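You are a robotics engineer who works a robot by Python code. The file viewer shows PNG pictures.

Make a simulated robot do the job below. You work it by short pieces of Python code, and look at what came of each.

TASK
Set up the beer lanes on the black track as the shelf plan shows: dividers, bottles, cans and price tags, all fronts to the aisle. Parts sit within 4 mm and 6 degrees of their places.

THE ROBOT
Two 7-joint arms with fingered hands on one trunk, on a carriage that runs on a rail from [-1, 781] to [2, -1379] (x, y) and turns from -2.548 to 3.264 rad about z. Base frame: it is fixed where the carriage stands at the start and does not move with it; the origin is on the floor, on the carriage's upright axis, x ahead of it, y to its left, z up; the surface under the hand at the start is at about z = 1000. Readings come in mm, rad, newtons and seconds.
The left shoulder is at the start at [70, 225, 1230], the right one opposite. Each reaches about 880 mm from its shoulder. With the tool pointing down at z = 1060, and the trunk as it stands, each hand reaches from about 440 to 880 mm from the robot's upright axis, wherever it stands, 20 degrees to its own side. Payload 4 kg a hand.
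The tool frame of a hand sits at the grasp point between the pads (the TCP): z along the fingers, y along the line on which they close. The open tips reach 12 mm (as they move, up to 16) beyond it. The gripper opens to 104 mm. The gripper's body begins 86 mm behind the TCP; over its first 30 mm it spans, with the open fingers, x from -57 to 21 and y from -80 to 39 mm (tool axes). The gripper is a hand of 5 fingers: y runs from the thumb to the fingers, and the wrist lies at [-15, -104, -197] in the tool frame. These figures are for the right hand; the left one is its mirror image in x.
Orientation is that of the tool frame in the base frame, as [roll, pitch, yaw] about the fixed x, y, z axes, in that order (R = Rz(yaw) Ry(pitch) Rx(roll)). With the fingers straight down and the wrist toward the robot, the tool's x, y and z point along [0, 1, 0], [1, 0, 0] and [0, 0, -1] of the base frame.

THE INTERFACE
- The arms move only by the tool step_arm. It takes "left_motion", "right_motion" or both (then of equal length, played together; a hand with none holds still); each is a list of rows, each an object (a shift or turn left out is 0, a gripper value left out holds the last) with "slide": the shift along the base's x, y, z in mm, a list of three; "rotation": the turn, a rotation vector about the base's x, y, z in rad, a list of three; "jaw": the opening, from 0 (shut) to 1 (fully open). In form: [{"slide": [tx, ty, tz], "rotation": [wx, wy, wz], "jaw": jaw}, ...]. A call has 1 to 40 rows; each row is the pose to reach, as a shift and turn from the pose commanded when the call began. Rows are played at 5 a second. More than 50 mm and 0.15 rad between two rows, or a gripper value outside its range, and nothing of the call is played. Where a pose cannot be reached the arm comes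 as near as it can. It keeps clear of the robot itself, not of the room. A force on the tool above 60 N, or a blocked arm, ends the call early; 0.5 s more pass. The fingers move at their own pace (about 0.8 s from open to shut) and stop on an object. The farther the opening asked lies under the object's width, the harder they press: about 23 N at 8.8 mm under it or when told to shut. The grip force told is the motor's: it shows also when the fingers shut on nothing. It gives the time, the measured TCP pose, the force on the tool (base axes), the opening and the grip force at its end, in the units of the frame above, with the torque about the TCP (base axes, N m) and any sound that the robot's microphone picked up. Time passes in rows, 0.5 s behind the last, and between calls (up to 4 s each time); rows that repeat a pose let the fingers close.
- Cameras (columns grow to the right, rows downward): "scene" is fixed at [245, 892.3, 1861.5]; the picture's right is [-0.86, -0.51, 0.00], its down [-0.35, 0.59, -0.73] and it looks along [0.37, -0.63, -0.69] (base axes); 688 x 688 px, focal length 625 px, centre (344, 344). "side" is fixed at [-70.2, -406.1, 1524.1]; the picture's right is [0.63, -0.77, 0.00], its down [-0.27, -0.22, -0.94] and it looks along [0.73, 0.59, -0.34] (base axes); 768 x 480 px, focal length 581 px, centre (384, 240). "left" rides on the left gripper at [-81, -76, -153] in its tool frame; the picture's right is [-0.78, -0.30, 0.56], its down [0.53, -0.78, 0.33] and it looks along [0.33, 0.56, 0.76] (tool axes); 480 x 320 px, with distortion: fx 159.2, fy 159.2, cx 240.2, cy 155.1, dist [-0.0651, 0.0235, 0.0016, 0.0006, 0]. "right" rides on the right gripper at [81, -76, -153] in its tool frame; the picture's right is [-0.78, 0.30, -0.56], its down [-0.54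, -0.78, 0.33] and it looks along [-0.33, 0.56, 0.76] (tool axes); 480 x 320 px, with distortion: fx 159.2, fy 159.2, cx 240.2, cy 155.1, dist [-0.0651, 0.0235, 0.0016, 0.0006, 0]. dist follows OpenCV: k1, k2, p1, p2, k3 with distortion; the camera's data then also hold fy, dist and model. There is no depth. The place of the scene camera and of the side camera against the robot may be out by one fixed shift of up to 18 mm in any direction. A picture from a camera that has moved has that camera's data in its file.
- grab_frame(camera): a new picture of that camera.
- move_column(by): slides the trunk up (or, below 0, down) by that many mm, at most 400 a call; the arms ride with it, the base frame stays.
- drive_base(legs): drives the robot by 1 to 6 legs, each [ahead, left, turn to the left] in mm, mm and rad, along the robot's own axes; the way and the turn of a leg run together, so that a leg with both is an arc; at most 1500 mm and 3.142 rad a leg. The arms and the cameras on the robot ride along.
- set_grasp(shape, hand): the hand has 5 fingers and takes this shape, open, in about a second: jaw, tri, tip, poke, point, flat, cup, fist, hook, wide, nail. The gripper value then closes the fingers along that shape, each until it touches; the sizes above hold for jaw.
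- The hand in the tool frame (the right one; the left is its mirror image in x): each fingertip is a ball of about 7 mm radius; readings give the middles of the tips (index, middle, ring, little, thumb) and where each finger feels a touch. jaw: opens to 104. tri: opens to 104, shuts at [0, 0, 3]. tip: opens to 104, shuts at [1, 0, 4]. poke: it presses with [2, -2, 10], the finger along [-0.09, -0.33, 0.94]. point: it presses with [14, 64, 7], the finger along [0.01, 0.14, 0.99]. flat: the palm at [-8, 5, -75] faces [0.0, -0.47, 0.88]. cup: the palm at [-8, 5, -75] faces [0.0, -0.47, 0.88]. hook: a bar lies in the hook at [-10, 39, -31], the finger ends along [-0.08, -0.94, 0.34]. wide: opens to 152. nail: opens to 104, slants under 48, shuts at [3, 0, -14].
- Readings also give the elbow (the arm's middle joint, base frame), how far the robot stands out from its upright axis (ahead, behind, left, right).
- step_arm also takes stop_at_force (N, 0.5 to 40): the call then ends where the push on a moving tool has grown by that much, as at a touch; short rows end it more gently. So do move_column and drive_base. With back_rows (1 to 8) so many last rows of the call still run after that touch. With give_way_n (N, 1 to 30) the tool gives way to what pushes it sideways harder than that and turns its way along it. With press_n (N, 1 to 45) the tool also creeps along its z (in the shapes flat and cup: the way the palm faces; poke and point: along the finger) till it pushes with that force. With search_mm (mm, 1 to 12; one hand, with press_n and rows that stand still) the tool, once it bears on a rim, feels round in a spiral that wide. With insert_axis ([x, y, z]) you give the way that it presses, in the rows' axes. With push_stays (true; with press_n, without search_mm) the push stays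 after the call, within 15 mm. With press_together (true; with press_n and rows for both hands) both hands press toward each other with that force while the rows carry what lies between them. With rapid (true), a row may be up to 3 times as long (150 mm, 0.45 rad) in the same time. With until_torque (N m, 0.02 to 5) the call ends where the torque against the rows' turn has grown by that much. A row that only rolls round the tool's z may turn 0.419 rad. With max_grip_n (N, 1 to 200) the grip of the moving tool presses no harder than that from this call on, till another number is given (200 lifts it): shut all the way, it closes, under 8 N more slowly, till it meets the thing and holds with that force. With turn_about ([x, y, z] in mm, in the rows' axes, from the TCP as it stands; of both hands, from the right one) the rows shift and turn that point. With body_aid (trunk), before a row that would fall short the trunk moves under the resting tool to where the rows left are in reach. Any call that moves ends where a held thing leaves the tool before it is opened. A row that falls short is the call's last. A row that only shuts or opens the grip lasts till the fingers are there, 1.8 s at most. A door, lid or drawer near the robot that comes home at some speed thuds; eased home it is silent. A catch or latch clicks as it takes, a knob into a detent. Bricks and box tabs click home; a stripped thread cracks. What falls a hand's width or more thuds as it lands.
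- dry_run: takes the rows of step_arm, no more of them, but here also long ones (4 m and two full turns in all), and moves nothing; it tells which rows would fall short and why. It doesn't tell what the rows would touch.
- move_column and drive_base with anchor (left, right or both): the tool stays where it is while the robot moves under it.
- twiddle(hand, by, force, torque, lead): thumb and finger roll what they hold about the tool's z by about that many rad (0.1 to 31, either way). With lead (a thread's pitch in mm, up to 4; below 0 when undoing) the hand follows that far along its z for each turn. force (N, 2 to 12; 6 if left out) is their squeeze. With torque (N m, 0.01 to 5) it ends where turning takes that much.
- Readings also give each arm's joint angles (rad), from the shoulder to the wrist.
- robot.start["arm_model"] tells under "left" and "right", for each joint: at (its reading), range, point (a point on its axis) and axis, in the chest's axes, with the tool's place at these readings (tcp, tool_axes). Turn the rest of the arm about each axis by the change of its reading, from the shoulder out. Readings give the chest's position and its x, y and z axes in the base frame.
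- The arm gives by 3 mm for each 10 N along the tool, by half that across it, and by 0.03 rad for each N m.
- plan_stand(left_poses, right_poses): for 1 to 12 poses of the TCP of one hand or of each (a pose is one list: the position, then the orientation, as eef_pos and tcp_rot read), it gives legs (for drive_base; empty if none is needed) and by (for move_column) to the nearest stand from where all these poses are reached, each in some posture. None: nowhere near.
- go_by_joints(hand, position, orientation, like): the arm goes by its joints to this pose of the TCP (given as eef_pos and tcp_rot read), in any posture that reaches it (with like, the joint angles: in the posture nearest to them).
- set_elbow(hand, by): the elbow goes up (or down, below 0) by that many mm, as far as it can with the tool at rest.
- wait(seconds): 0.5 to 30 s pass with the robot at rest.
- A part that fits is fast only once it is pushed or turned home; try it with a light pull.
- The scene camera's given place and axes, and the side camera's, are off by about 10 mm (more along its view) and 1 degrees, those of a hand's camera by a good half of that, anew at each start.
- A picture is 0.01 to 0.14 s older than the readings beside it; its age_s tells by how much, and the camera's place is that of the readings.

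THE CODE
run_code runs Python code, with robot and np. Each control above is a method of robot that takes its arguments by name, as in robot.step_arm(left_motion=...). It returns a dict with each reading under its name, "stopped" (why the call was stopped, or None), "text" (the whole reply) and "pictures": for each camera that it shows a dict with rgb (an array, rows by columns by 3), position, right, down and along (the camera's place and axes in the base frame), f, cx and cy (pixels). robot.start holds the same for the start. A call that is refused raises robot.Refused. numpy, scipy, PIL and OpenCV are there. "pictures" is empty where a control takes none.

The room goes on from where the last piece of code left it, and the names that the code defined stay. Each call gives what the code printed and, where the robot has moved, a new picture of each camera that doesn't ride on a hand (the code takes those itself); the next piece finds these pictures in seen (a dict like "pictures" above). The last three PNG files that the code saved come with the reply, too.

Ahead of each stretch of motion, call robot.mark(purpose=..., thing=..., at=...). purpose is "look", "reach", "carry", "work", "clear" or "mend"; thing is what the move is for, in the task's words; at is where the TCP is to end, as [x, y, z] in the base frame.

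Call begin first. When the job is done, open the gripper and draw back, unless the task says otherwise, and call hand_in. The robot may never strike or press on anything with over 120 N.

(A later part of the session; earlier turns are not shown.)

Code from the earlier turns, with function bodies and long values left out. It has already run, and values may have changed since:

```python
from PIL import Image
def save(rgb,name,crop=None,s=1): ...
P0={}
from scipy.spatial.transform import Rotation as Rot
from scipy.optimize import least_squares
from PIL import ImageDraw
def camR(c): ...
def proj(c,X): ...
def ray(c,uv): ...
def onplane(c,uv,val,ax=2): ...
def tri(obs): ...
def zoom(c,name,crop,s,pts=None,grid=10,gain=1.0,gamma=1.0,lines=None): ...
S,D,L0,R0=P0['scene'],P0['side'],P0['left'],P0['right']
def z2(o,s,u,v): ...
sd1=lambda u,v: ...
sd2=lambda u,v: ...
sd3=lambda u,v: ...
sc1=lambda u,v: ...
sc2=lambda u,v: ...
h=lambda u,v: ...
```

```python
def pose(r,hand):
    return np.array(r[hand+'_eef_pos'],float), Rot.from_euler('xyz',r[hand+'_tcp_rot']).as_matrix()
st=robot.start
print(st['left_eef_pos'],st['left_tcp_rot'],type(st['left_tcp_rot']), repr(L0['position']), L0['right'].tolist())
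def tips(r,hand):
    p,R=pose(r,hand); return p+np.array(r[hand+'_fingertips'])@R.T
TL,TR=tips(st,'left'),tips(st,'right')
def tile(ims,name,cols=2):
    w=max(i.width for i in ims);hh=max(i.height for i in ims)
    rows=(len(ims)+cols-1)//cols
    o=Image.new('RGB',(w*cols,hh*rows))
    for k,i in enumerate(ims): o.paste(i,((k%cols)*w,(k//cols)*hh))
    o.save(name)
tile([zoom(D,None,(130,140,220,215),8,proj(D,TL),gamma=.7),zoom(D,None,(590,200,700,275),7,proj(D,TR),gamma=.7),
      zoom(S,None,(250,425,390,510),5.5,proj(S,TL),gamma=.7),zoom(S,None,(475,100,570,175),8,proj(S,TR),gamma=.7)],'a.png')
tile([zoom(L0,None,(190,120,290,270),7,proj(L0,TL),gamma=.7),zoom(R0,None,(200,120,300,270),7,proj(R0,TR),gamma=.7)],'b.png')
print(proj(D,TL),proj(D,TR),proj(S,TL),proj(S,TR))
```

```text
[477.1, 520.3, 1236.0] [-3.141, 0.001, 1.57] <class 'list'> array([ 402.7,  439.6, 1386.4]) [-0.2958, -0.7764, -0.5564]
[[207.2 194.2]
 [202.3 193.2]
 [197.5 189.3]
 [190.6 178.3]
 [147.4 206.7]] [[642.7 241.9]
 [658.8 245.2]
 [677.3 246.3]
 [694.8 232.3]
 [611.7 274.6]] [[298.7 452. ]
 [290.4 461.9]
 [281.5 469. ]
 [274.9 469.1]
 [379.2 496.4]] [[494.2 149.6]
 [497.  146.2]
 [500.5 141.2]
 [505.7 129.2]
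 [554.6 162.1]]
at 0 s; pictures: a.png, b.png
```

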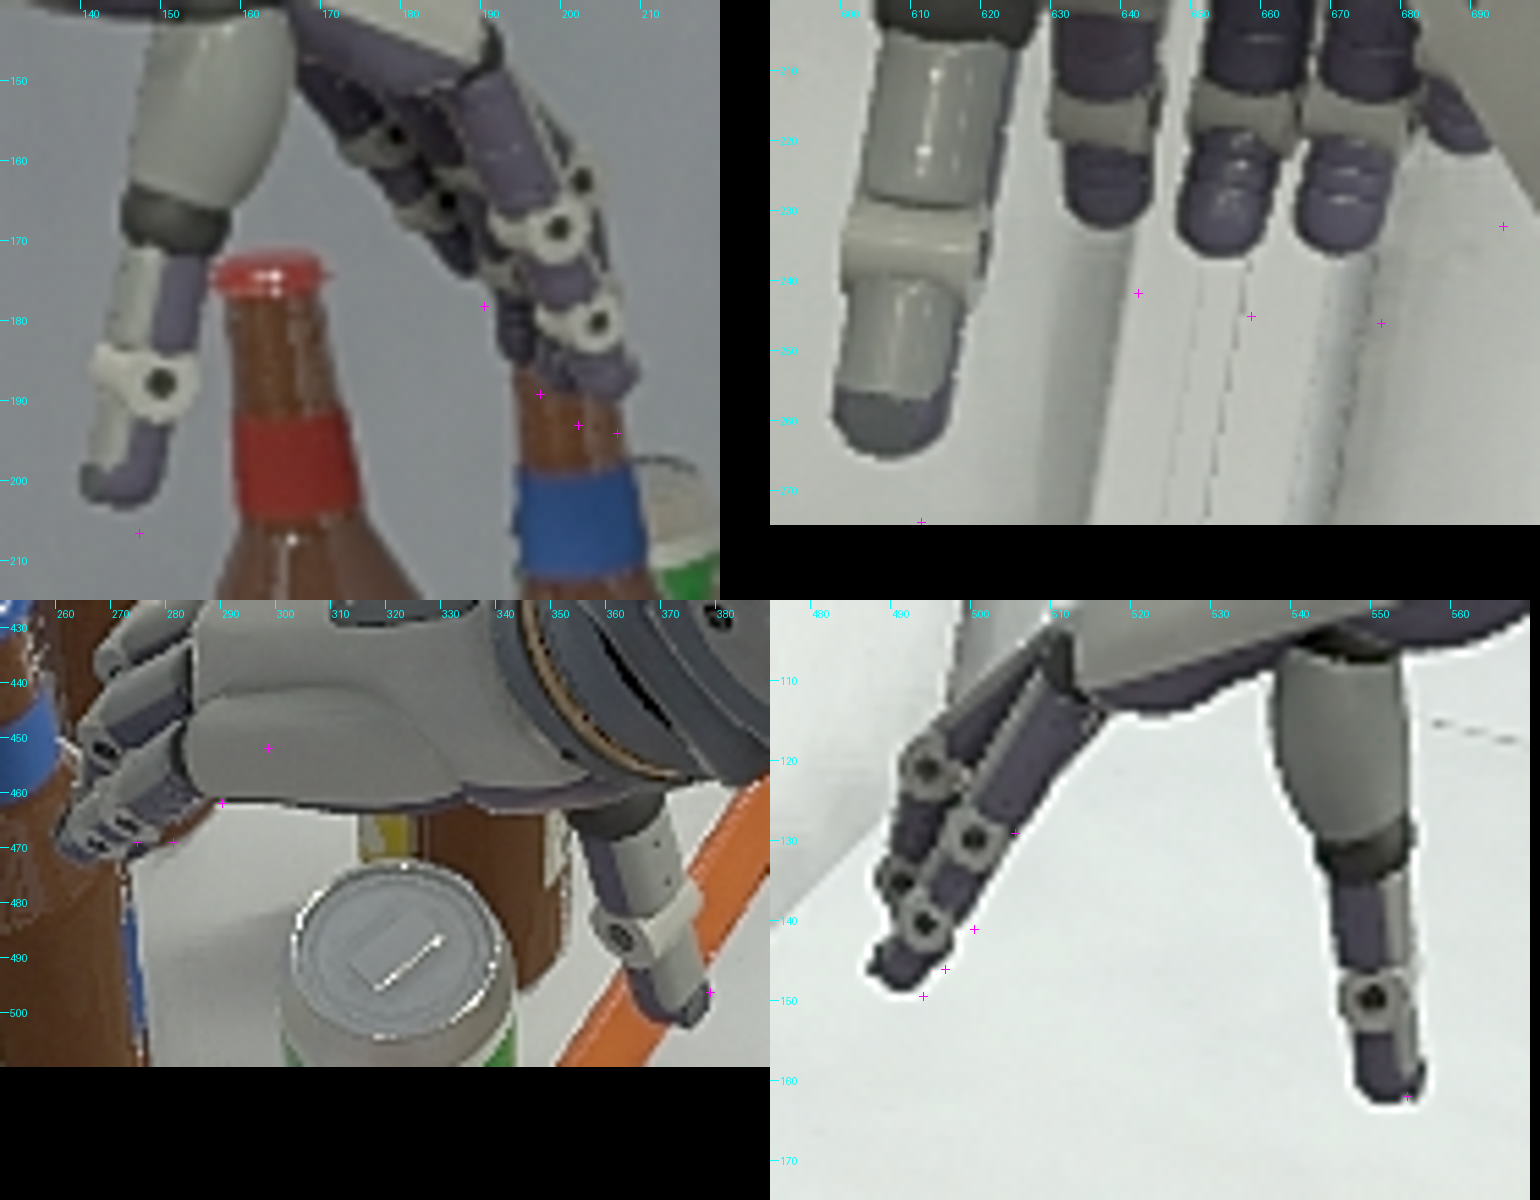

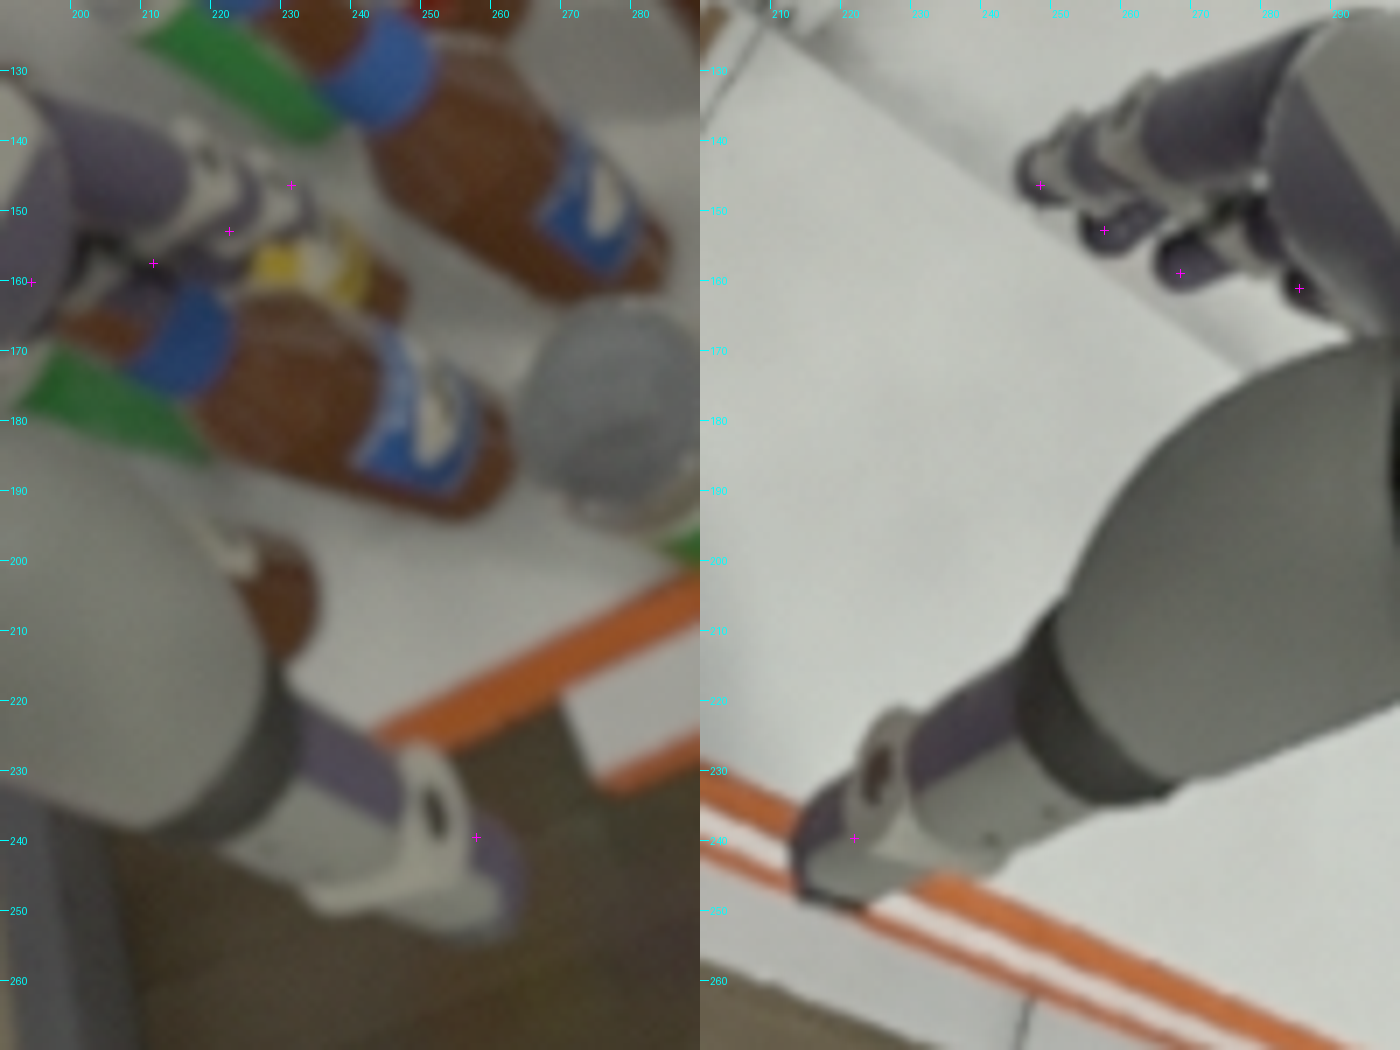

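```python
zoom(R0,'a.png',(0,0,220,210),6.5,gamma=.7)
zoom(L0,'b.png',(290,0,480,170),7.5,gamma=.7)
zoom(D,'c.png',(265,305,430,402),9,gamma=.6)
```

```text
at 0 s; pictures: a.png, b.png, c.png
```

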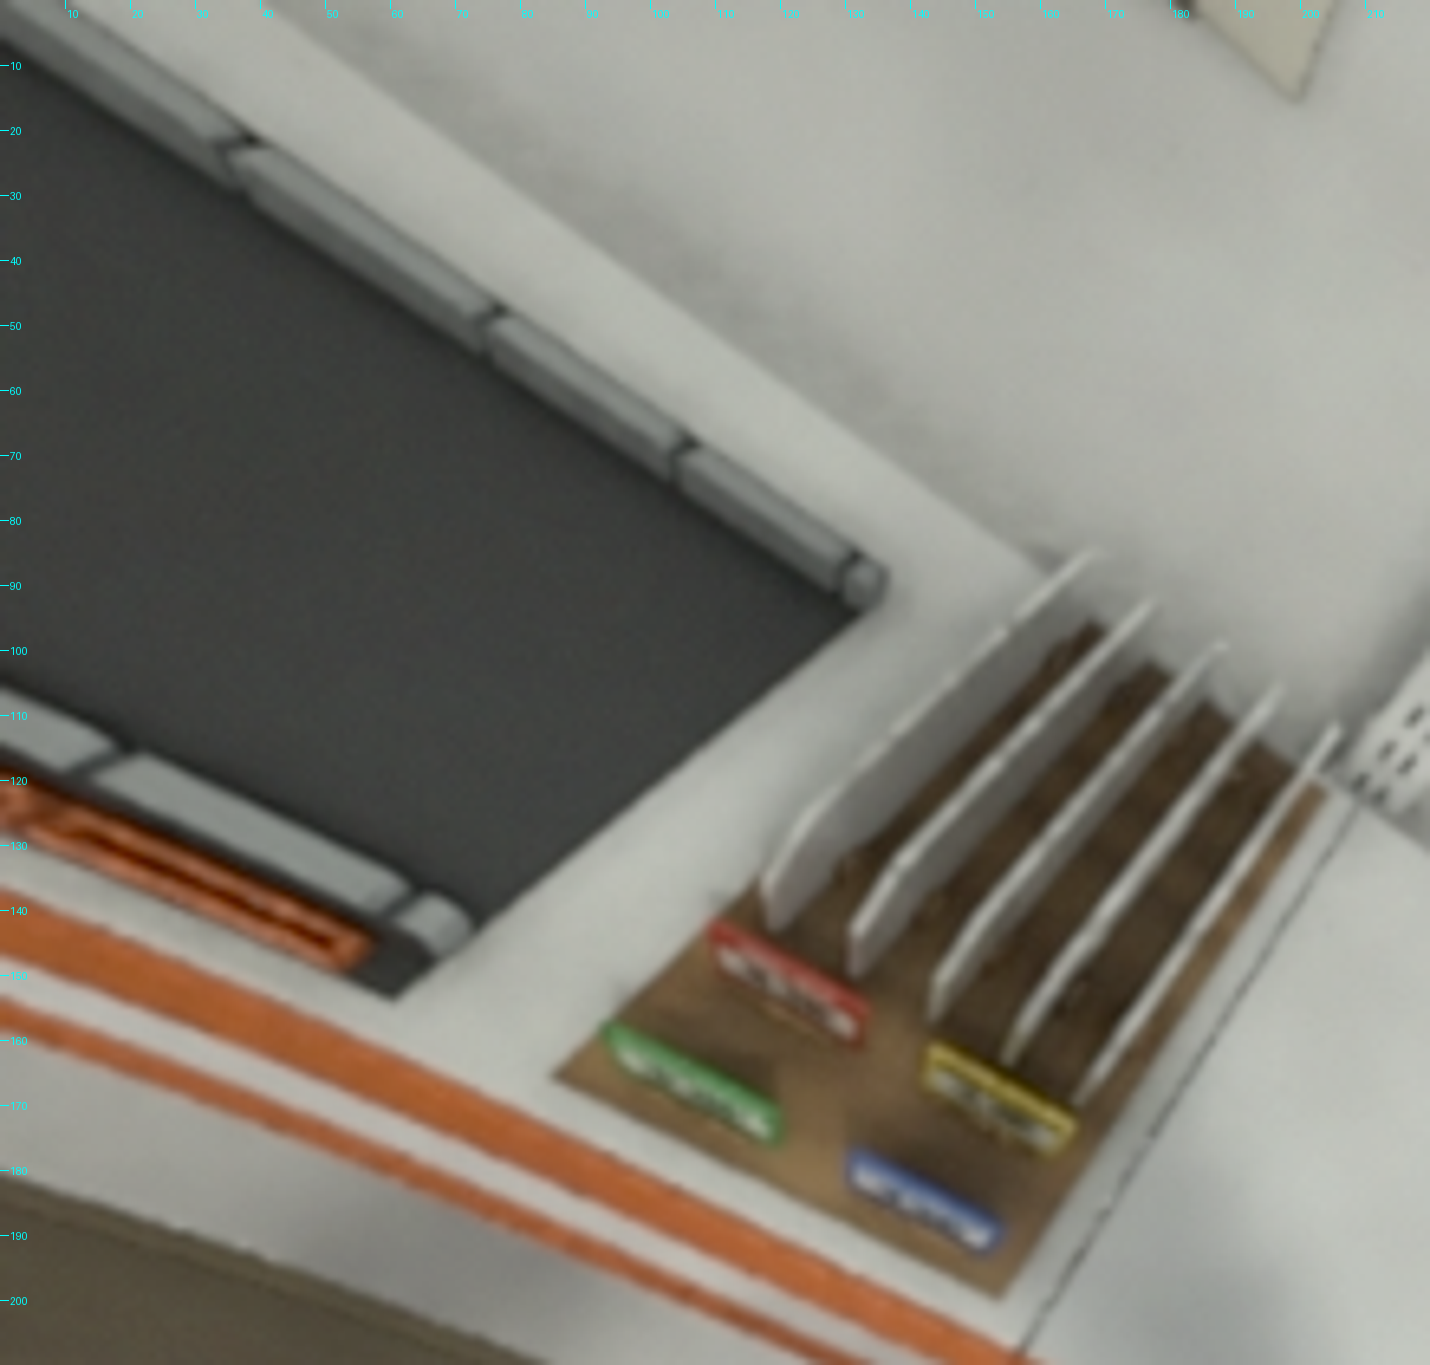

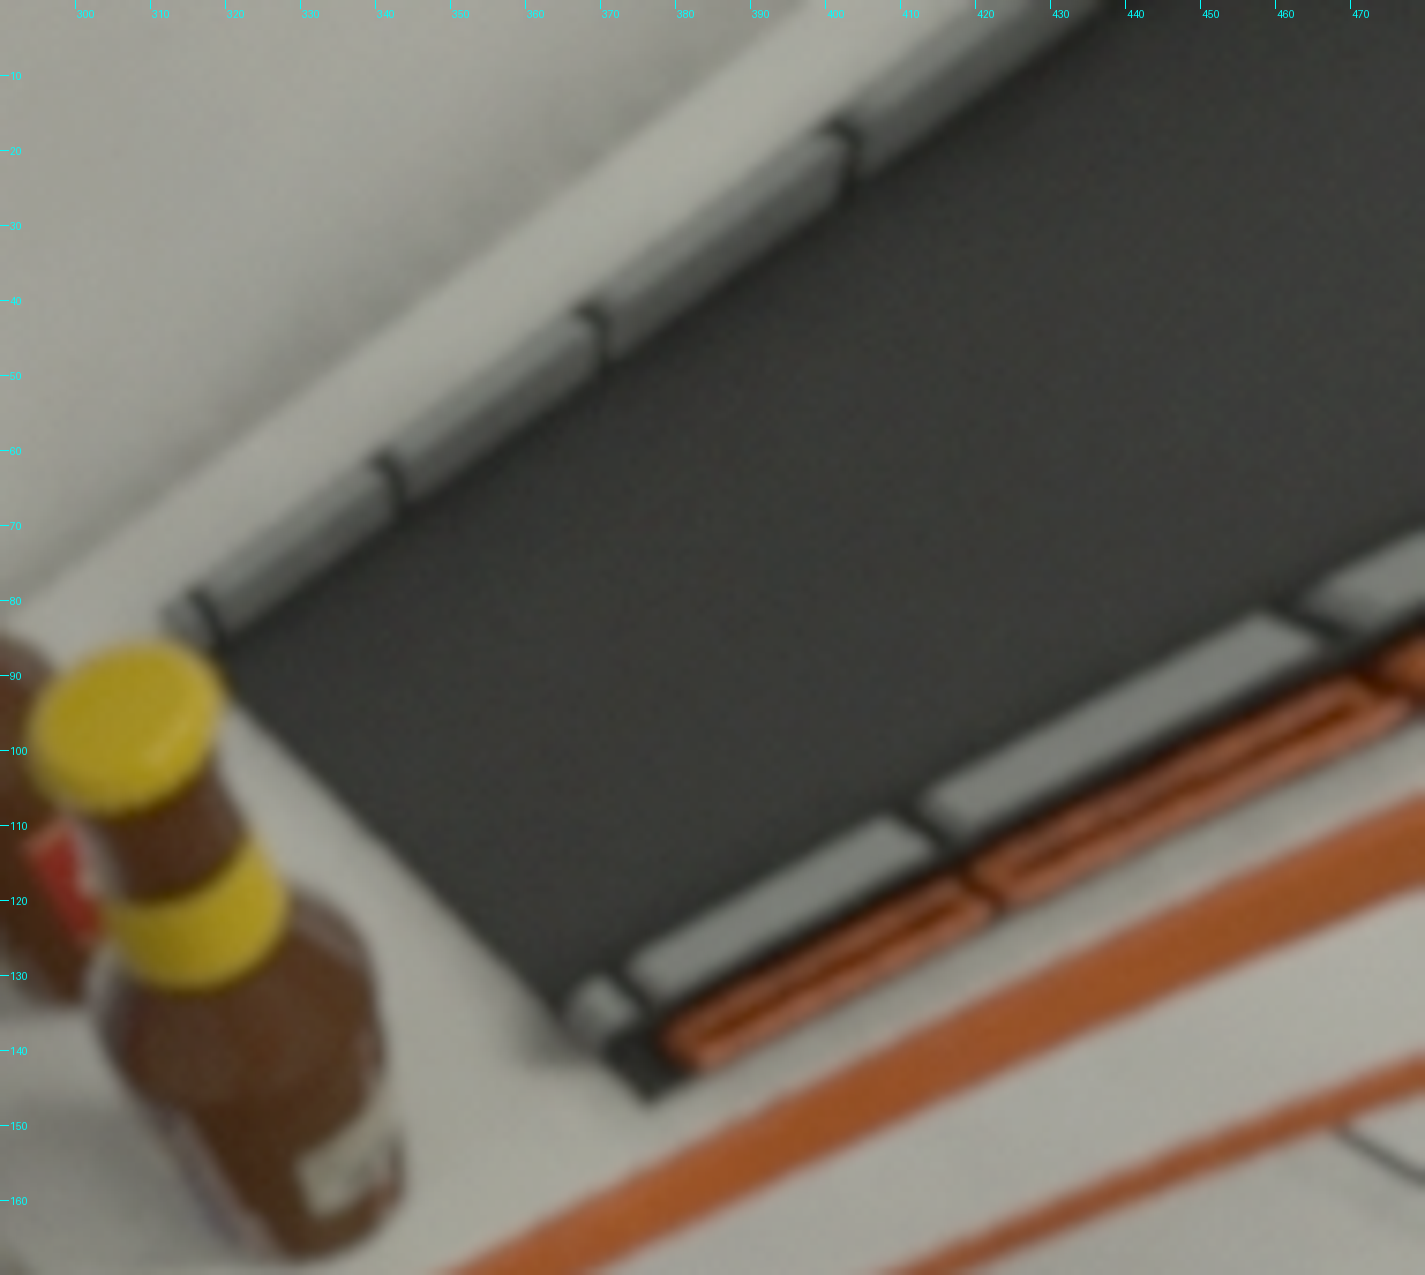

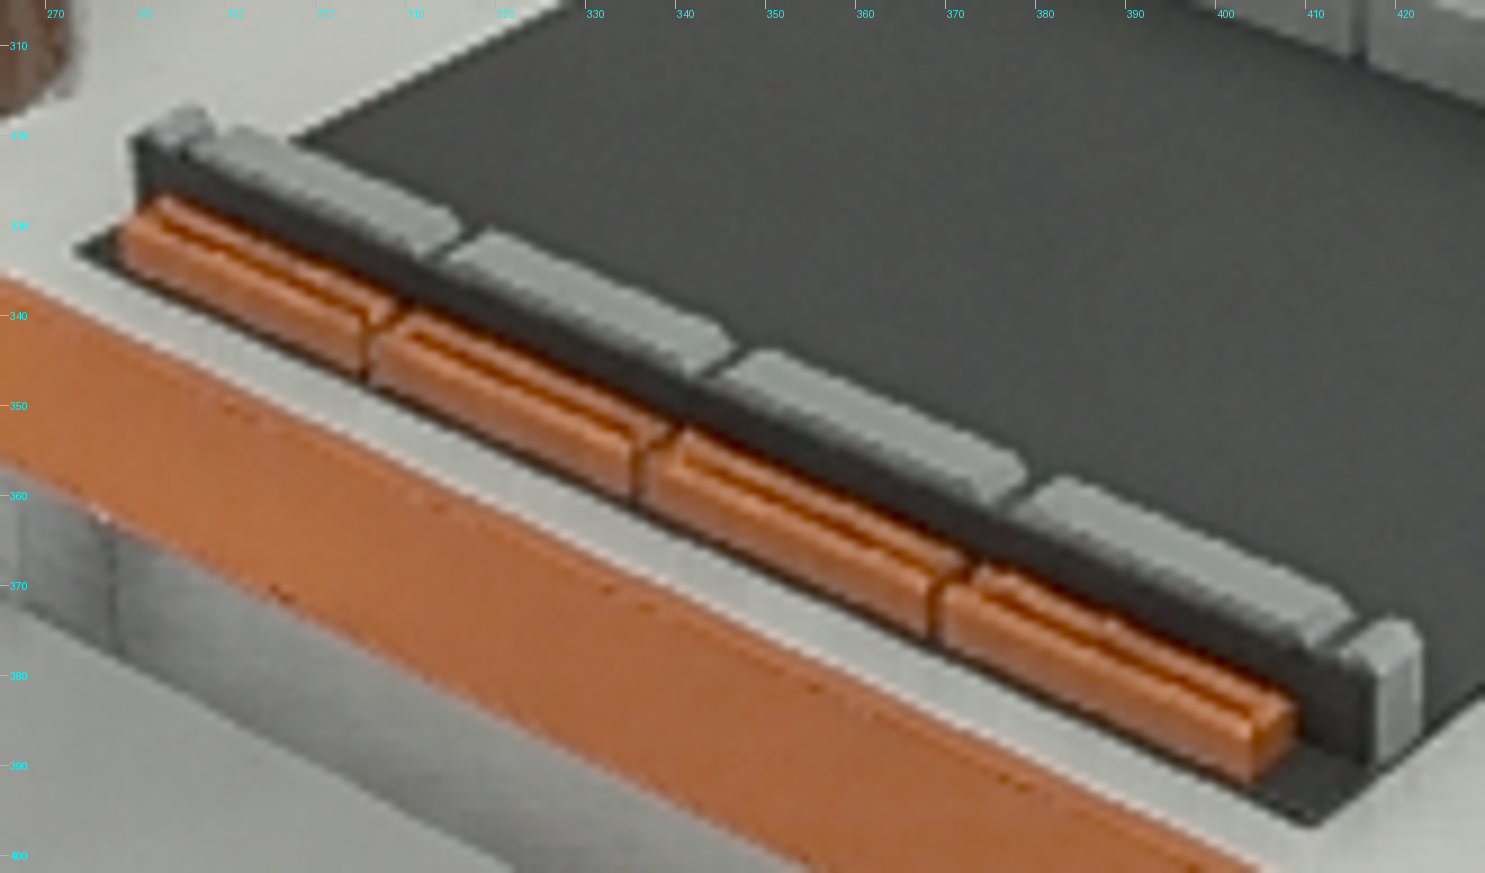

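```python
def rz(a): return Rot.from_rotvec([0,0,a]).as_matrix()
VIEWS={}   # name -> (camname, picture dict)
for k in P0: VIEWS[k+'0']=(k,P0[k])
def camcorr(cn,c,par):
    # correction is given in the camera's own axes (shift, rotation), fixed for each camera
    R=camR(c); u,s,vt=np.linalg.svd(R); R=u@vt
    t=np.array([par[cn+'_t%d'%i] for i in range(3)]); w=np.array([par[cn+'_w%d'%i] for i in range(3)])/1000
    R2=Rot.from_rotvec(w).as_matrix()@R
    o=dict(c); o['position']=np.asarray(c['position'])+t@R; o['right'],o['down'],o['along']=R2
    return o
PAR={};PRI={}
def addp(n,v,s=None,mu=None):
    if n not in PAR: PAR[n]=float(v)
    if s is not None: PRI[n]=(v if mu is None else mu,s)
for cn,ts,ws in [('scene',13,14),('side',13,14),('left',3.5,7),('right',3.5,7)]:
    for i in range(3): addp(cn+'_t%d'%i,0,ts); addp(cn+'_w%d'%i,0,ws)
for n,v,s in [('tx',640,50),('ty',185,50),('ta',0,30),('z0',1001,10),('uf',-120,30),('hw',156,10),('pitch',73,5),('ri',98,10),('ro',110,10),('hr',18,5),
              ('rx',660,50),('ry',-108,50),('ra',0,30),('rl',150,20),('rw',81,10),('zr',1002,10),('dx',45,20),('dtl',84,10),('dl',108,10),('dh',70,10),('dp',31.5,3),('dy',0,5),('dsh',50,10),('zc',1228,10)]: addp(n,v,s)
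def TK(p,u,v,w): return np.array([p['tx'],p['ty'],p['z0']])+rzf(p['ta']/1000,u,v,w)
def TY(p,u,v,w): return np.array([p['rx'],p['ry'],p['zr']])+rzf(p['ra']/1000,u,v,w)
def rzf(a,u,v,w): c,s=np.cos(a),np.sin(a); return np.array([c*u-s*v,s*u+c*v,w])
LM={}
LM['matFL']=lambda p:TK(p,p['uf'],p['hw'],0); LM['matFR']=lambda p:TK(p,p['uf'],-p['hw'],0)
for i in range(5):
    LM['sbB%d'%i]=lambda p,i=i:TK(p,p['ri'],(2-i)*p['pitch'],0)   # back slot, foot at inner face
    LM['stF%d'%i]=lambda p,i=i:TK(p,-(p['ri']+p['ro'])/2,(2-i)*p['pitch'],p['hr']-2)
    LM['stB%d'%i]=lambda p,i=i:TK(p,(p['ri']+p['ro'])/2,(2-i)*p['pitch'],p['hr']-2)
    LM['dTF%d'%i]=lambda p,i=i:TY(p,p['dx']-p['dtl'],p['dy']+(2-i)*p['dp'],p['dh'])
    LM['dTB%d'%i]=lambda p,i=i:TY(p,p['dx']+p['dtl'],p['dy']+(2-i)*p['dp'],p['dh'])
    LM['dSF%d'%i]=lambda p,i=i:TY(p,p['dx']-p['dl'],p['dy']+(2-i)*p['dp'],p['dsh'])
    LM['dBF%d'%i]=lambda p,i=i:TY(p,p['dx']-p['dl'],p['dy']+(2-i)*p['dp'],0)
for n,a,b in [('FL',-1,1),('FR',-1,-1),('BL',1,1),('BR',1,-1)]: LM['tray'+n]=lambda p,a=a,b=b:TY(p,a*p['rl'],b*p['rw'],0)
def freept(n,X,zkey=None):
    for i in range(3 if zkey is None else 2): addp(n+'_%d'%i,X[i],200)
    LM[n]=lambda p,n=n:np.array([p[n+'_0'],p[n+'_1'],p[n+'_2'] if zkey is None else p[zkey]])
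def fixpt(n,X): LM[n]=lambda p,X=np.array(X):X
OBS=[]
def ob(v,n,uv,s=0.5): OBS.append((v,n,np.array(uv,float),s))
ra_=lambda u,v:z2((0,0),6.5,u,v); lb_=lambda u,v:z2((290,0),7.5,u,v); sd4=lambda u,v:z2((265,305),9,u,v)
ob('side0','matFL',sd4(70,250));ob('side0','matFR',sd4(1312,829));ob('left0','matFL',lb_(650,1108));ob('right0','matFR',ra_(394,1002))
for i,q in enumerate([(603,163),(765,218),(936,279),(1121,345),(1324,416)]): ob('side0','sbB%d'%i,sd1(*q),.6)
for i,q in enumerate([(203,141),(455,243),(729,360),(1027,488),(1350,630)]): ob('side0','stF%d'%i,sd4(*q),.8)
for i,q in [(4,(547,585)),(3,(440,697)),(2,(327,822)),(1,(203,960))]: ob('scene0','sbB%d'%i,sc1(*q),.6)
for i,q in [(0,(222,645)),(1,(402,505)),(2,(604,365)),(3,(850,185))]: ob('left0','sbB%d'%i,lb_(*q),.8)
for i,q in [(1,(240,195)),(2,(487,357)),(3,(677,485)),(4,(838,597))]: ob('right0','sbB%d'%i,ra_(*q),.8)
for i,q in [(0,(630,990)),(1,(925,825)),(2,(1305,618))]: ob('left0','stF%d'%i,lb_(*q),.8)
for i,q in [(3,(105,765)),(4,(402,903))]: ob('right0','stF%d'%i,ra_(*q),.8)
ob('side0','trayFL',sd2(74,713));ob('scene0','trayFL',sc1(1200,722));ob('right0','trayFL',ra_(548,1076))
ob('side0','trayFR',sd2(724,1016));ob('scene0','trayFR',sc1(1379,459));ob('right0','trayFR',ra_(1000,1300))
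ob('side0','trayBR',sd2(1188,424));ob('scene0','trayBL',sc1(451,436));ob('right0','trayBR',ra_(1329,790),.8)
for i,q in enumerate([(375,318),(484,360),(607,398),(732,448),(858,497)]): ob('side0','dTF%d'%i,sd2(*q),.7)
for i,q in enumerate([(668,84),(775,117),(886,150),(1001,184),(1120,218)]): ob('side0','dTB%d'%i,sd2(*q),.7)
for i,q in enumerate([(965,432),(1007,383),(1045,337),(1085,291),(1120,248)]): ob('scene0','dTF%d'%i,sc1(*q),.7)
for i,q in enumerate([(530,281),(577,236),(622,192),(665,149),(705,108)]): ob('scene0','dTB%d'%i,sc1(*q),.7)
for i,q in enumerate([(1020,500),(1060,452),(1098,405),(1135,360),(1170,315)]): ob('scene0','dSF%d'%i,sc1(*q),.7)
for i,q in [(0,(322,430)),(1,(438,472)),(2,(560,516)),(3,(687,563)),(4,(820,612))]: ob('side0','dSF%d'%i,sd2(*q),.7)
ob('side0','dBF4',sd2(808,781));ob('scene0','dBF0',sc1(1010,606))
for i,q in enumerate([(1092,550),(1152,600),(1222,642),(1280,686),(1338,726)]): ob('right0','dTB%d'%i,ra_(*q),1.)
caps={'Y1':((543,404),sd3(713,358),sc2(1260,280),lb_(125,712)),'R1':((657,412),sd3(977,275),sc2(973,172),h(662,150)),'Y2':((756,422),sd3(1170,215),sc2(740,90),h(605,108)),
      'R2':((760,506),sd3(1010,178),sc2(572,227),h(529,179)),'B1':((614,512),sd3(675,252),sc2(898,410),h(562,285)),'B3':((765,696),sd3(682,106),sc2(122,618),h(400,305)),
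      'Y3':((670,600),sd3(591,183),sc2(566,579),None),'R3':((600,700),sd3(203,198),sc2(622,970),None),'B2':((590,600),None,sc2(822,655),None)}
for n,(xy,a,b,c) in caps.items():
    freept('cap'+n,xy,'zc')
    for v,q in zip(['side0','scene0','left0'],(a,b,c)):
        if q is not None: ob(v,'cap'+n,q,0.8)
for i in range(5): fixpt('L0tip%d'%i,TL[i]); fixpt('R0tip%d'%i,TR[i])
ob('side0','L0tip4',(146,199.7),.7);ob('side0','L0tip0',(205,185.7),.9)
ob('side0','R0tip4',(607.5,258),1.2);ob('side0','R0tip0',(638.3,226.5),1);ob('side0','R0tip1',(654.5,230.5),1);ob('side0','R0tip2',(671.3,230),1)
ob('scene0','R0tip4',(551.7,159.3),.7);ob('scene0','R0tip0',(491.3,145.4),.7);ob('scene0','L0tip4',(372.5,497.5),1)
ob('right0','R0tip0',(249.5,145.3),1);ob('right0','R0tip1',(258.3,152.2),1);ob('right0','R0tip2',(269,157.3),1)
EDG=[]  # (view, lineName, array of uv, sigma)
LN={}
def resid(p,detail=False):
    cams={v:camcorr(cn,c,p) for v,(cn,c) in VIEWS.items()}
    for v in cams:
        if v+'_dx' in p:
            cams[v]['position']=cams[v]['position']+np.array([p[v+'_dx'],p[v+'_dy'],p[v+'_dz']])
    cache={}; r=[]; det=[]
    byv={}
    for o in OBS: byv.setdefault(o[0],[]).append(o)
    for v,os_ in byv.items():
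        for o in os_:
            if o[1] not in cache: cache[o[1]]=LM[o[1]](p)
        e=proj(cams[v],np.array([cache[o[1]] for o in os_]))-np.array([o[2] for o in os_])
        r.append((e/np.array([o[3] for o in os_])[:,None]).ravel())
        if detail: det+=[(v,o[1],ee) for o,ee in zip(os_,e)]
    for v,n,xy,s in EDG:   # xy: undistorted normalised coordinates
        A,B=LN[n](p); c=cams[v]; R=camR(c)
        nn=np.cross(R@(A-c['position']),R@(B-c['position'])); nn/=np.hypot(nn[0],nn[1])
        e=(xy@nn[:2]+nn[2])*c['f']; r.append(e/s)
        if detail: det.append((v,n,e))
    if detail: return det
    r.append(np.array([(p[k]-m)/s for k,(m,s) in PRI.items()]))
    return np.concatenate(r)
def solve(keys=None):
    global SD
    keys=keys or list(PAR)
    def f(x):
        p=dict(PAR);p.update(zip(keys,x));return resid(p)
    s=least_squares(f,[PAR[k] for k in keys],loss='soft_l1',f_scale=1.5,x_scale='jac',max_nfev=40)
    PAR.update(zip(keys,s.x)); SD=dict(zip(keys,np.sqrt(np.diag(np.linalg.pinv(s.jac.T@s.jac)))))
    print('cost',s.cost,'n',len(s.fun))
def show(keys=None): print(', '.join('%s=%.1f(%.1f)'%(k,PAR[k],SD.get(k,0)) for k in (keys or PAR)))
solve();show()
for v,n,e in resid(PAR,True):
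    if np.abs(e).max()>1.2: print(v,n,e)
```

```text
cost 37.68567818359691 n 290
scene_t0=0.2(2.9), scene_w0=10.1(2.6), scene_t1=-5.2(2.9), scene_w1=-9.3(3.1), scene_t2=9.1(4.1), scene_w2=8.2(2.3), side_t0=-0.6(2.6), side_w0=0.2(2.3), side_t1=14.9(1.9), side_w1=-4.6(2.7), side_t2=-4.9(1.7), side_w2=-5.5(1.6), left_t0=-0.4(1.6), left_w0=-0.7(4.2), left_t1=-6.1(1.6), left_w1=1.9(3.8), left_t2=-4.0(1.7), left_w2=-2.8(3.0), right_t0=-0.4(1.4), right_w0=2.7(3.6), right_t1=1.5(1.2), right_w1=1.1(4.3), right_t2=1.3(1.9), right_w2=11.2(2.8), tx=636.0(3.4), ty=164.0(1.0), ta=-2.2(2.8), z0=1005.0(1.2), uf=-127.9(3.2), hw=152.7(0.7), pitch=70.2(0.3), ri=95.2(3.2), ro=108.8(9.5), hr=19.5(0.9), rx=656.3(1.5), ry=-115.5(0.8), ra=-1.1(2.8), rl=147.3(0.8), rw=82.2(0.4), zr=1002.5(1.2), dx=40.5(0.8), dtl=84.5(0.5), dl=106.5(0.8), dh=66.1(0.7), dp=31.7(0.2), dy=0.1(0.5), dsh=46.2(0.7), zc=1227.4(1.1), capY1_0=543.2(1.2), capY1_1=397.3(1.3), capR1_0=656.4(1.5), capR1_1=406.0(1.4), capY2_0=753.9(1.9), capY2_1=415.9(1.5), capR2_0=758.3(2.1), capR2_1=499.8(1.6), capB1_0=614.0(1.5), capB1_1=506.2(1.5), capB3_0=762.7(2.4), capB3_1=688.7(2.1), capY3_0=659.8(1.8), capY3_1=610.1(1.8), capR3_0=560.7(1.5), capR3_1=696.6(2.0), capB2_0=576.8(1.6), capB2_1=591.4(1.8)
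side0 dTF4 [ 1.3 -0.1]
side0 dBF4 [-1.8  0.9]
side0 L0tip0 [0.1 1.6]
right0 dTB2 [-1.2  0.2]
at 0 s; pictures: none, as the robot has not moved
```

```python
from scipy.ndimage import map_coordinates
def cam(v): 
    c=camcorr(*VIEWS[v],PAR)
    if v+'_dx' in PAR: c['position']=c['position']+np.array([PAR[v+'_dx'],PAR[v+'_dy'],PAR[v+'_dz']])
    return c
def samp(rgb,uv):
    uv=np.asarray(uv); return np.stack([map_coordinates(rgb[...,k].astype(float),[uv[...,1]-.5,uv[...,0]-.5],order=1,mode='nearest') for k in range(3)],-1)
def norm_xy(c,uvs):
    R=camR(c); out=[]
    for uv in uvs:
        q=R@ray(c,uv); out.append(q[:2]/q[2])
    return np.array(out)
def findedge(v,A,B,n=14,w=2.5,mode='edge',ch=(1/3,1/3,1/3),minc=15,sign=0):
    c=cam(v); H,W=c['rgb'].shape[:2]; out=[]
    for t in np.linspace(0,1,n):
        X=A+(B-A)*t
        q=camR(c)@(X-c['position'])
        if q[2]<20 or np.hypot(q[0],q[1])/q[2]>2.0: continue
        p=proj(c,X)[0]; d=proj(c,X+(B-A)*1e-3)[0]-p; d/=np.linalg.norm(d); nn=np.array([-d[1],d[0]])
        if not(4<p[0]<W-4 and 4<p[1]<H-4): continue
        s=np.arange(-w-1,w+1.01,0.25)
        pr=np.mean([samp(c['rgb'],p+nn*s[:,None]+d*k)@np.array(ch) for k in (-2,-1,0,1,2)],0)
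        if mode=='edge':
            g=pr[4:]-pr[:-4]; sg=s[2:-2]
            g=np.abs(g) if sign==0 else g*sign
        else:
            pr=pr*(1 if mode=='ridge' else -1); g=pr[4:-4]-0.5*(pr[:-8]+pr[8:]); sg=s[4:-4]
        k=np.argmax(g)
        if g[k]<minc*(0.4 if mode=='edge' else 0.15) or k<2 or k>len(g)-3: continue
        lo=k;hi=k
        while lo>0 and g[lo-1]>0.5*g[k]: lo-=1
        while hi<len(g)-1 and g[hi+1]>0.5*g[k]: hi+=1
        ww=g[lo:hi+1]-0.5*g[k]
        out.append(p+nn*(sg[lo:hi+1]@ww/ww.sum()))
    return np.array(out)
EDGUV={}
def addedge(v,name,t0=0.05,t1=0.95,s=0.6,**kw):
    global EDG
    A,B=LN[name](PAR); uv=findedge(v,A+(B-A)*t0,A+(B-A)*t1,**kw)
    EDG=[e for e in EDG if not(e[0]==v and e[1]==name)]
    if len(uv)<3: print('no edge',v,name); return
    EDG.append((v,name,norm_xy(cam(v),uv),s)); EDGUV[(v,name)]=uv
print(onplane(cam('side0'),sd4(0,272),1000),onplane(cam('side0'),sd4(1262,870),1000),onplane(cam('right0'),ra_(0,885),1000),onplane(cam('left0'),lb_(1425,785),1000),onplane(cam('scene0'),sc1(1430,455),1000))
print('back',onplane(cam('right0'),ra_(600,225),1000),onplane(cam('scene0'),sc1(250,620),1000),onplane(cam('left0'),lb_(500,235),1000))
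print('sign', tri([(cam('side0'),z2((350,0),5,90,48)),(cam('scene0'),z2((120,0),4,30,405))]),tri([(cam('side0'),z2((350,0),5,1145,20)),(cam('scene0'),z2((120,0),4,788,48))]),
 tri([(cam('side0'),z2((350,0),5,100,812)),(cam('scene0'),z2((120,0),4,215,1180))]),tri([(cam('side0'),z2((350,0),5,1046,978)),(cam('scene0'),z2((120,0),4,800,722)),(cam('right0'),ra_(1300,103))]))
print('can', tri([(cam('side0'),sd3(437,585)),(cam('scene0'),sc2(1208,675)),(cam('left0'),h(695,445))]),tri([(cam('side0'),sd3(882,345)),(cam('scene0'),sc2(407,540)),(cam('left0'),h(522,284))]))
print('upright', tri([(cam('side0'),(236,95)),(cam('left0'),h(214,252))]), tri([(cam('scene0'),(375,97)),(cam('right0'),h(742,97))]))
```

```text
[ 498.4  326.4 1000. ] [ 497.3   14.3 1000. ] [ 497.5   92.5 1000. ] [ 497.6  168.8 1000. ] [ 494.7 -212.2 1000. ]
back [ 823.6  195.2 1000. ] [ 811.4   88.1 1000. ] [ 816.6  137.7 1000. ]
sign (array([ 849.4,  375. , 1546.1]), [array([ 0.1, -0.2]), array([0. , 0.3])]) (array([ 847.6,  -45.9, 1545.1]), [array([-0.,  0.]), array([ 0. , -0.1])]) (array([ 847.8,  372.9, 1245.1]), [array([ 0.2, -0.2]), array([0.1, 0.4])]) (array([ 847.8,  -46.4, 1244. ]), [array([0.3, 0.2]), array([-0.3, -1. ]), array([-0.8,  0.3])])
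can (array([ 504.2,  494.3, 1145.6]), [array([-0.3, -0.1]), array([0.2, 0.6]), array([ 0. , -0.7])]) (array([ 770.7,  590.3, 1144.5]), [array([-0.1,  0.9]), array([0.6, 0.2]), array([-0.8, -0.6])])
upright (array([ 820.7,  774.3, 1363.2]), [array([-0.3, -1. ]), array([1.4, 0.4])]) (array([ 832. , -233.2, 1352.5]), [array([ 0.2, -3.6]), array([-3.3,  2. ])])
at 0 s; pictures: none, as the robot has not moved
```

```python
for n,v,s in [('ex',497,20),('ez',1002,10),('ea',0,10),('ez2',965,20),('ex2',495,20),('sgx',848,20),('sgy',164,20),('sgw',210,10),('sgz0',1245,20),('sgz1',1545,20)]: addp(n,v,s)
def SH(p,x,y,z): return np.array([x-p['ea']/1000*(y-164),y,z])
LN['front']=lambda p:(SH(p,p['ex'],-200,p['ez']),SH(p,p['ex'],750,p['ez']))
LN['front2']=lambda p:(SH(p,p['ex2'],-200,p['ez2']),SH(p,p['ex2'],750,p['ez2']))
LN['matL']=lambda p:(TK(p,-90,p['hw'],0),TK(p,90,p['hw'],0))
LN['matR']=lambda p:(TK(p,-90,-p['hw'],0),TK(p,90,-p['hw'],0))
LN['matF']=lambda p:(TK(p,p['uf'],-150,0),TK(p,p['uf'],150,0))
LN['footB']=lambda p:(TK(p,p['ri'],-140,0),TK(p,p['ri'],140,0))
LN['trayF']=lambda p:(LM['trayFL'](p),LM['trayFR'](p)); LN['trayL']=lambda p:(LM['trayFL'](p),LM['trayBL'](p)); LN['trayR']=lambda p:(LM['trayFR'](p),LM['trayBR'](p))
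for i in range(5): LN['dT%d'%i]=lambda p,i=i:(LM['dTF%d'%i](p),LM['dTB%d'%i](p))
for n,a,b in [('TL',1,'sgz1'),('TR',-1,'sgz1'),('BL',1,'sgz0'),('BR',-1,'sgz0')]: LM['sg'+n]=lambda p,a=a,b=b:SH(p,p['sgx'],p['sgy']+a*p['sgw'],p[b])
for n,a,b in [('sgT','TL','TR'),('sgB','BL','BR'),('sgL','TL','BL'),('sgR','TR','BR')]: LN[n]=lambda p,a=a,b=b:(LM['sg'+a](p),LM['sg'+b](p))
for n,a,b in [('TL',(90,48),(30,405)),('TR',(1145,20),(788,48)),('BL',(100,812),(215,1180)),('BR',(1046,978),(800,722))]:
    ob('side0','sg'+n,z2((350,0),5,*a),.6); ob('scene0','sg'+n,z2((120,0),4,*b),.6)
ob('right0','sgBR',ra_(1300,103),.8)
GB=(0,.5,.5)
addedge('side0','front',0.03,0.62,n=24,ch=GB); addedge('right0','front',0.02,0.33,n=16,ch=GB); addedge('left0','front',0.38,0.65,n=16,ch=GB)
addedge('scene0','front',0.78,0.99,n=16,ch=GB)
LN['frontb']=LN['front']; addedge('scene0','frontb',0.0,0.25,n=12,ch=GB)
addedge('side0','matL',0.35,1);addedge('side0','matR',0,.9);addedge('right0','matR',0,1);addedge('scene0','matR',0.1,.9);addedge('left0','matL',0,.7)
addedge('side0','footB',s=1);addedge('scene0','footB',0,.85,s=1)
for v in ['side0','right0','scene0']: addedge(v,'trayF'); 
addedge('side0','trayR');addedge('scene0','trayL')
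for i in range(5):
    addedge('right0','dT%d'%i,0.05,.75,mode='ridge',s=.8,w=2); addedge('scene0','dT%d'%i,mode='ridge',s=.8,w=2)
addedge('side0','sgT',0.05,.95,ch=(1,0,-1));addedge('scene0','sgT',ch=(1,0,-1))
solve();show()
for v,n,e in resid(PAR,True):
    if len(e)>2: print(v,n,len(e),'%.2f %.2f'%(e.mean(),e.std()),end=' | ')
    elif np.abs(e).max()>1.2: print(v,n,e)
```

```text
cost 69.38787851030291 n 733
scene_t0=0.6(2.0), scene_w0=8.8(1.4), scene_t1=-3.6(1.7), scene_w1=-9.1(1.8), scene_t2=8.7(2.4), scene_w2=7.7(1.6), side_t0=-0.6(1.9), side_w0=2.4(1.6), side_t1=13.1(1.4), side_w1=-4.8(2.0), side_t2=-5.3(1.4), side_w2=-6.1(1.3), left_t0=0.6(1.6), left_w0=-2.7(3.4), left_t1=-6.2(1.6), left_w1=3.5(3.3), left_t2=-1.8(1.3), left_w2=-3.5(2.6), right_t0=-1.2(1.2), right_w0=2.6(3.0), right_t1=1.2(1.1), right_w1=0.1(3.5), right_t2=2.1(1.5), right_w2=12.9(2.1), tx=637.0(3.3), ty=164.4(0.8), ta=-4.5(2.3), z0=1002.7(0.9), uf=-127.8(3.2), hw=153.2(0.4), pitch=70.4(0.3), ri=95.3(3.2), ro=108.9(9.5), hr=20.5(0.7), rx=656.5(1.1), ry=-115.8(0.6), ra=-1.6(2.2), rl=147.7(0.6), rw=82.5(0.4), zr=1001.2(1.0), dx=40.1(0.7), dtl=84.4(0.5), dl=106.5(0.7), dh=67.4(0.5), dp=31.9(0.1), dy=-0.1(0.3), dsh=47.5(0.7), zc=1226.6(0.9), capY1_0=543.4(1.1), capY1_1=397.4(1.4), capR1_0=656.5(1.4), capR1_1=405.9(1.4), capY2_0=754.1(1.6), capY2_1=415.6(1.5), capR2_0=758.6(1.6), capR2_1=499.5(1.6), capB1_0=614.1(1.3), capB1_1=506.0(1.6), capB3_0=763.1(1.7), capB3_1=688.6(1.9), capY3_0=659.9(1.5), capY3_1=610.1(1.8), capR3_0=560.6(1.4), capR3_1=696.8(1.8), capB2_0=576.7(1.5), capB2_1=591.5(1.8), ex=497.1(0.8), ez=1000.0(1.0), ea=-2.7(1.6), ez2=965.0(20.0), ex2=495.0(20.0), sgx=848.0(1.2), sgy=163.5(1.0), sgw=209.9(0.6), sgz0=1243.9(1.0), sgz1=1545.1(0.9)
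side0 dTF4 [1.7 0. ]
side0 dBF4 [-1.5  1.7]
side0 L0tip0 [-0.   1.4]
left0 stF2 [1.3 0.3]
scene0 sbB3 [-0.4  1.4]
scene0 sbB2 [-0.6  1.4]
scene0 L0tip4 [-0.4 -1.8]
scene0 sgTL [1.6 0.8]
side0 front 24 -0.01 0.13 | right0 front 14 0.00 0.06 | left0 front 15 -0.04 0.09 | scene0 front 14 0.03 0.06 | scene0 frontb 12 -0.05 0.41 | side0 matL 14 0.07 0.02 | side0 matR 14 0.23 0.02 | right0 matR 14 -0.02 0.10 | scene0 matR 14 -0.28 0.09 | left0 matL 14 -0.09 0.09 | side0 footB 14 0.34 0.09 | scene0 footB 14 0.00 0.10 | side0 trayF 14 0.20 0.07 | right0 trayF 14 0.06 0.07 | scene0 trayF 14 -0.07 0.04 | side0 trayR 14 0.07 0.07 | scene0 trayL 14 -0.13 0.10 | right0 dT0 14 0.04 0.04 | scene0 dT0 14 -0.08 0.09 | right0 dT1 14 -0.04 0.07 | scene0 dT1 14 -0.03 0.07 | right0 dT2 14 -0.02 0.05 | scene0 dT2 14 -0.02 0.08 | right0 dT3 14 0.16 0.05 | scene0 dT3 14 0.01 0.08 | right0 dT4 14 0.10 0.04 | scene0 dT4 14 0.20 0.13 | side0 sgT 14 -0.02 0.10 | scene0 sgT 14 0.06 0.06 |
at 0 s; pictures: none, as the robot has not moved
```

```python
def flat(v,xy,name=None,rng=(-45,45),zr=(-10,240),s=4):
    # picture on the upright plane through xy that faces the camera
    c=cam(v); d=np.array([xy[0],xy[1]])-c['position'][:2]; d/=np.linalg.norm(d); t=np.array([d[1],-d[0]])
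    a=np.arange(rng[0],rng[1],1/s)+.5/s; z=np.arange(zr[1],zr[0],-1/s)-.5/s
    A,Z=np.meshgrid(a,z); X=np.stack([xy[0]+A*t[0],xy[1]+A*t[1],1000+Z],-1)
    im=samp(c['rgb'],proj(c,X.reshape(-1,3))).reshape(A.shape+(3,))
    im=Image.fromarray((255*(im/255)**.7).astype(np.uint8)); dr=ImageDraw.Draw(im)
    for zz in range(0,zr[1],10): dr.line([0,(zr[1]-zz)*s,8,(zr[1]-zz)*s],fill=(0,255,255)); dr.text((9,(zr[1]-zz)*s-5),str(zz),fill=(0,255,255))
    for aa in range(-40,41,10): dr.line([(aa-rng[0])*s,0,(aa-rng[0])*s,10],fill=(0,255,255)); dr.line([(aa-rng[0])*s,im.height-10,(aa-rng[0])*s,im.height],fill=(0,255,255))
    return im
PROD={n:np.array([PAR['cap'+n+'_0'],PAR['cap'+n+'_1']]) for n in caps}
PROD['C1']=np.array([504.5,494.3]);PROD['C2']=np.array([770.7,590.3]);PROD['C3']=onplane(cam('scene0'),sc2(412,955),1145)[:2]
print(PROD)
tile([flat('side0',PROD[n]) for n in ['Y1','R1','Y2','C1']],'a.png',4)
```

```text
{'Y1': array([543.4, 397.4]), 'R1': array([656.5, 405.9]), 'Y2': array([754.1, 415.6]), 'R2': array([758.6, 499.5]), 'B1': array([614.1, 506. ]), 'B3': array([763.1, 688.6]), 'Y3': array([659.9, 610.1]), 'R3': array([560.6, 696.8]), 'B2': array([576.7, 591.5]), 'C1': array([504.5, 494.3]), 'C2': array([770.7, 590.3]), 'C3': array([658.2, 701.5])}
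at 0 s; pictures: a.png
```

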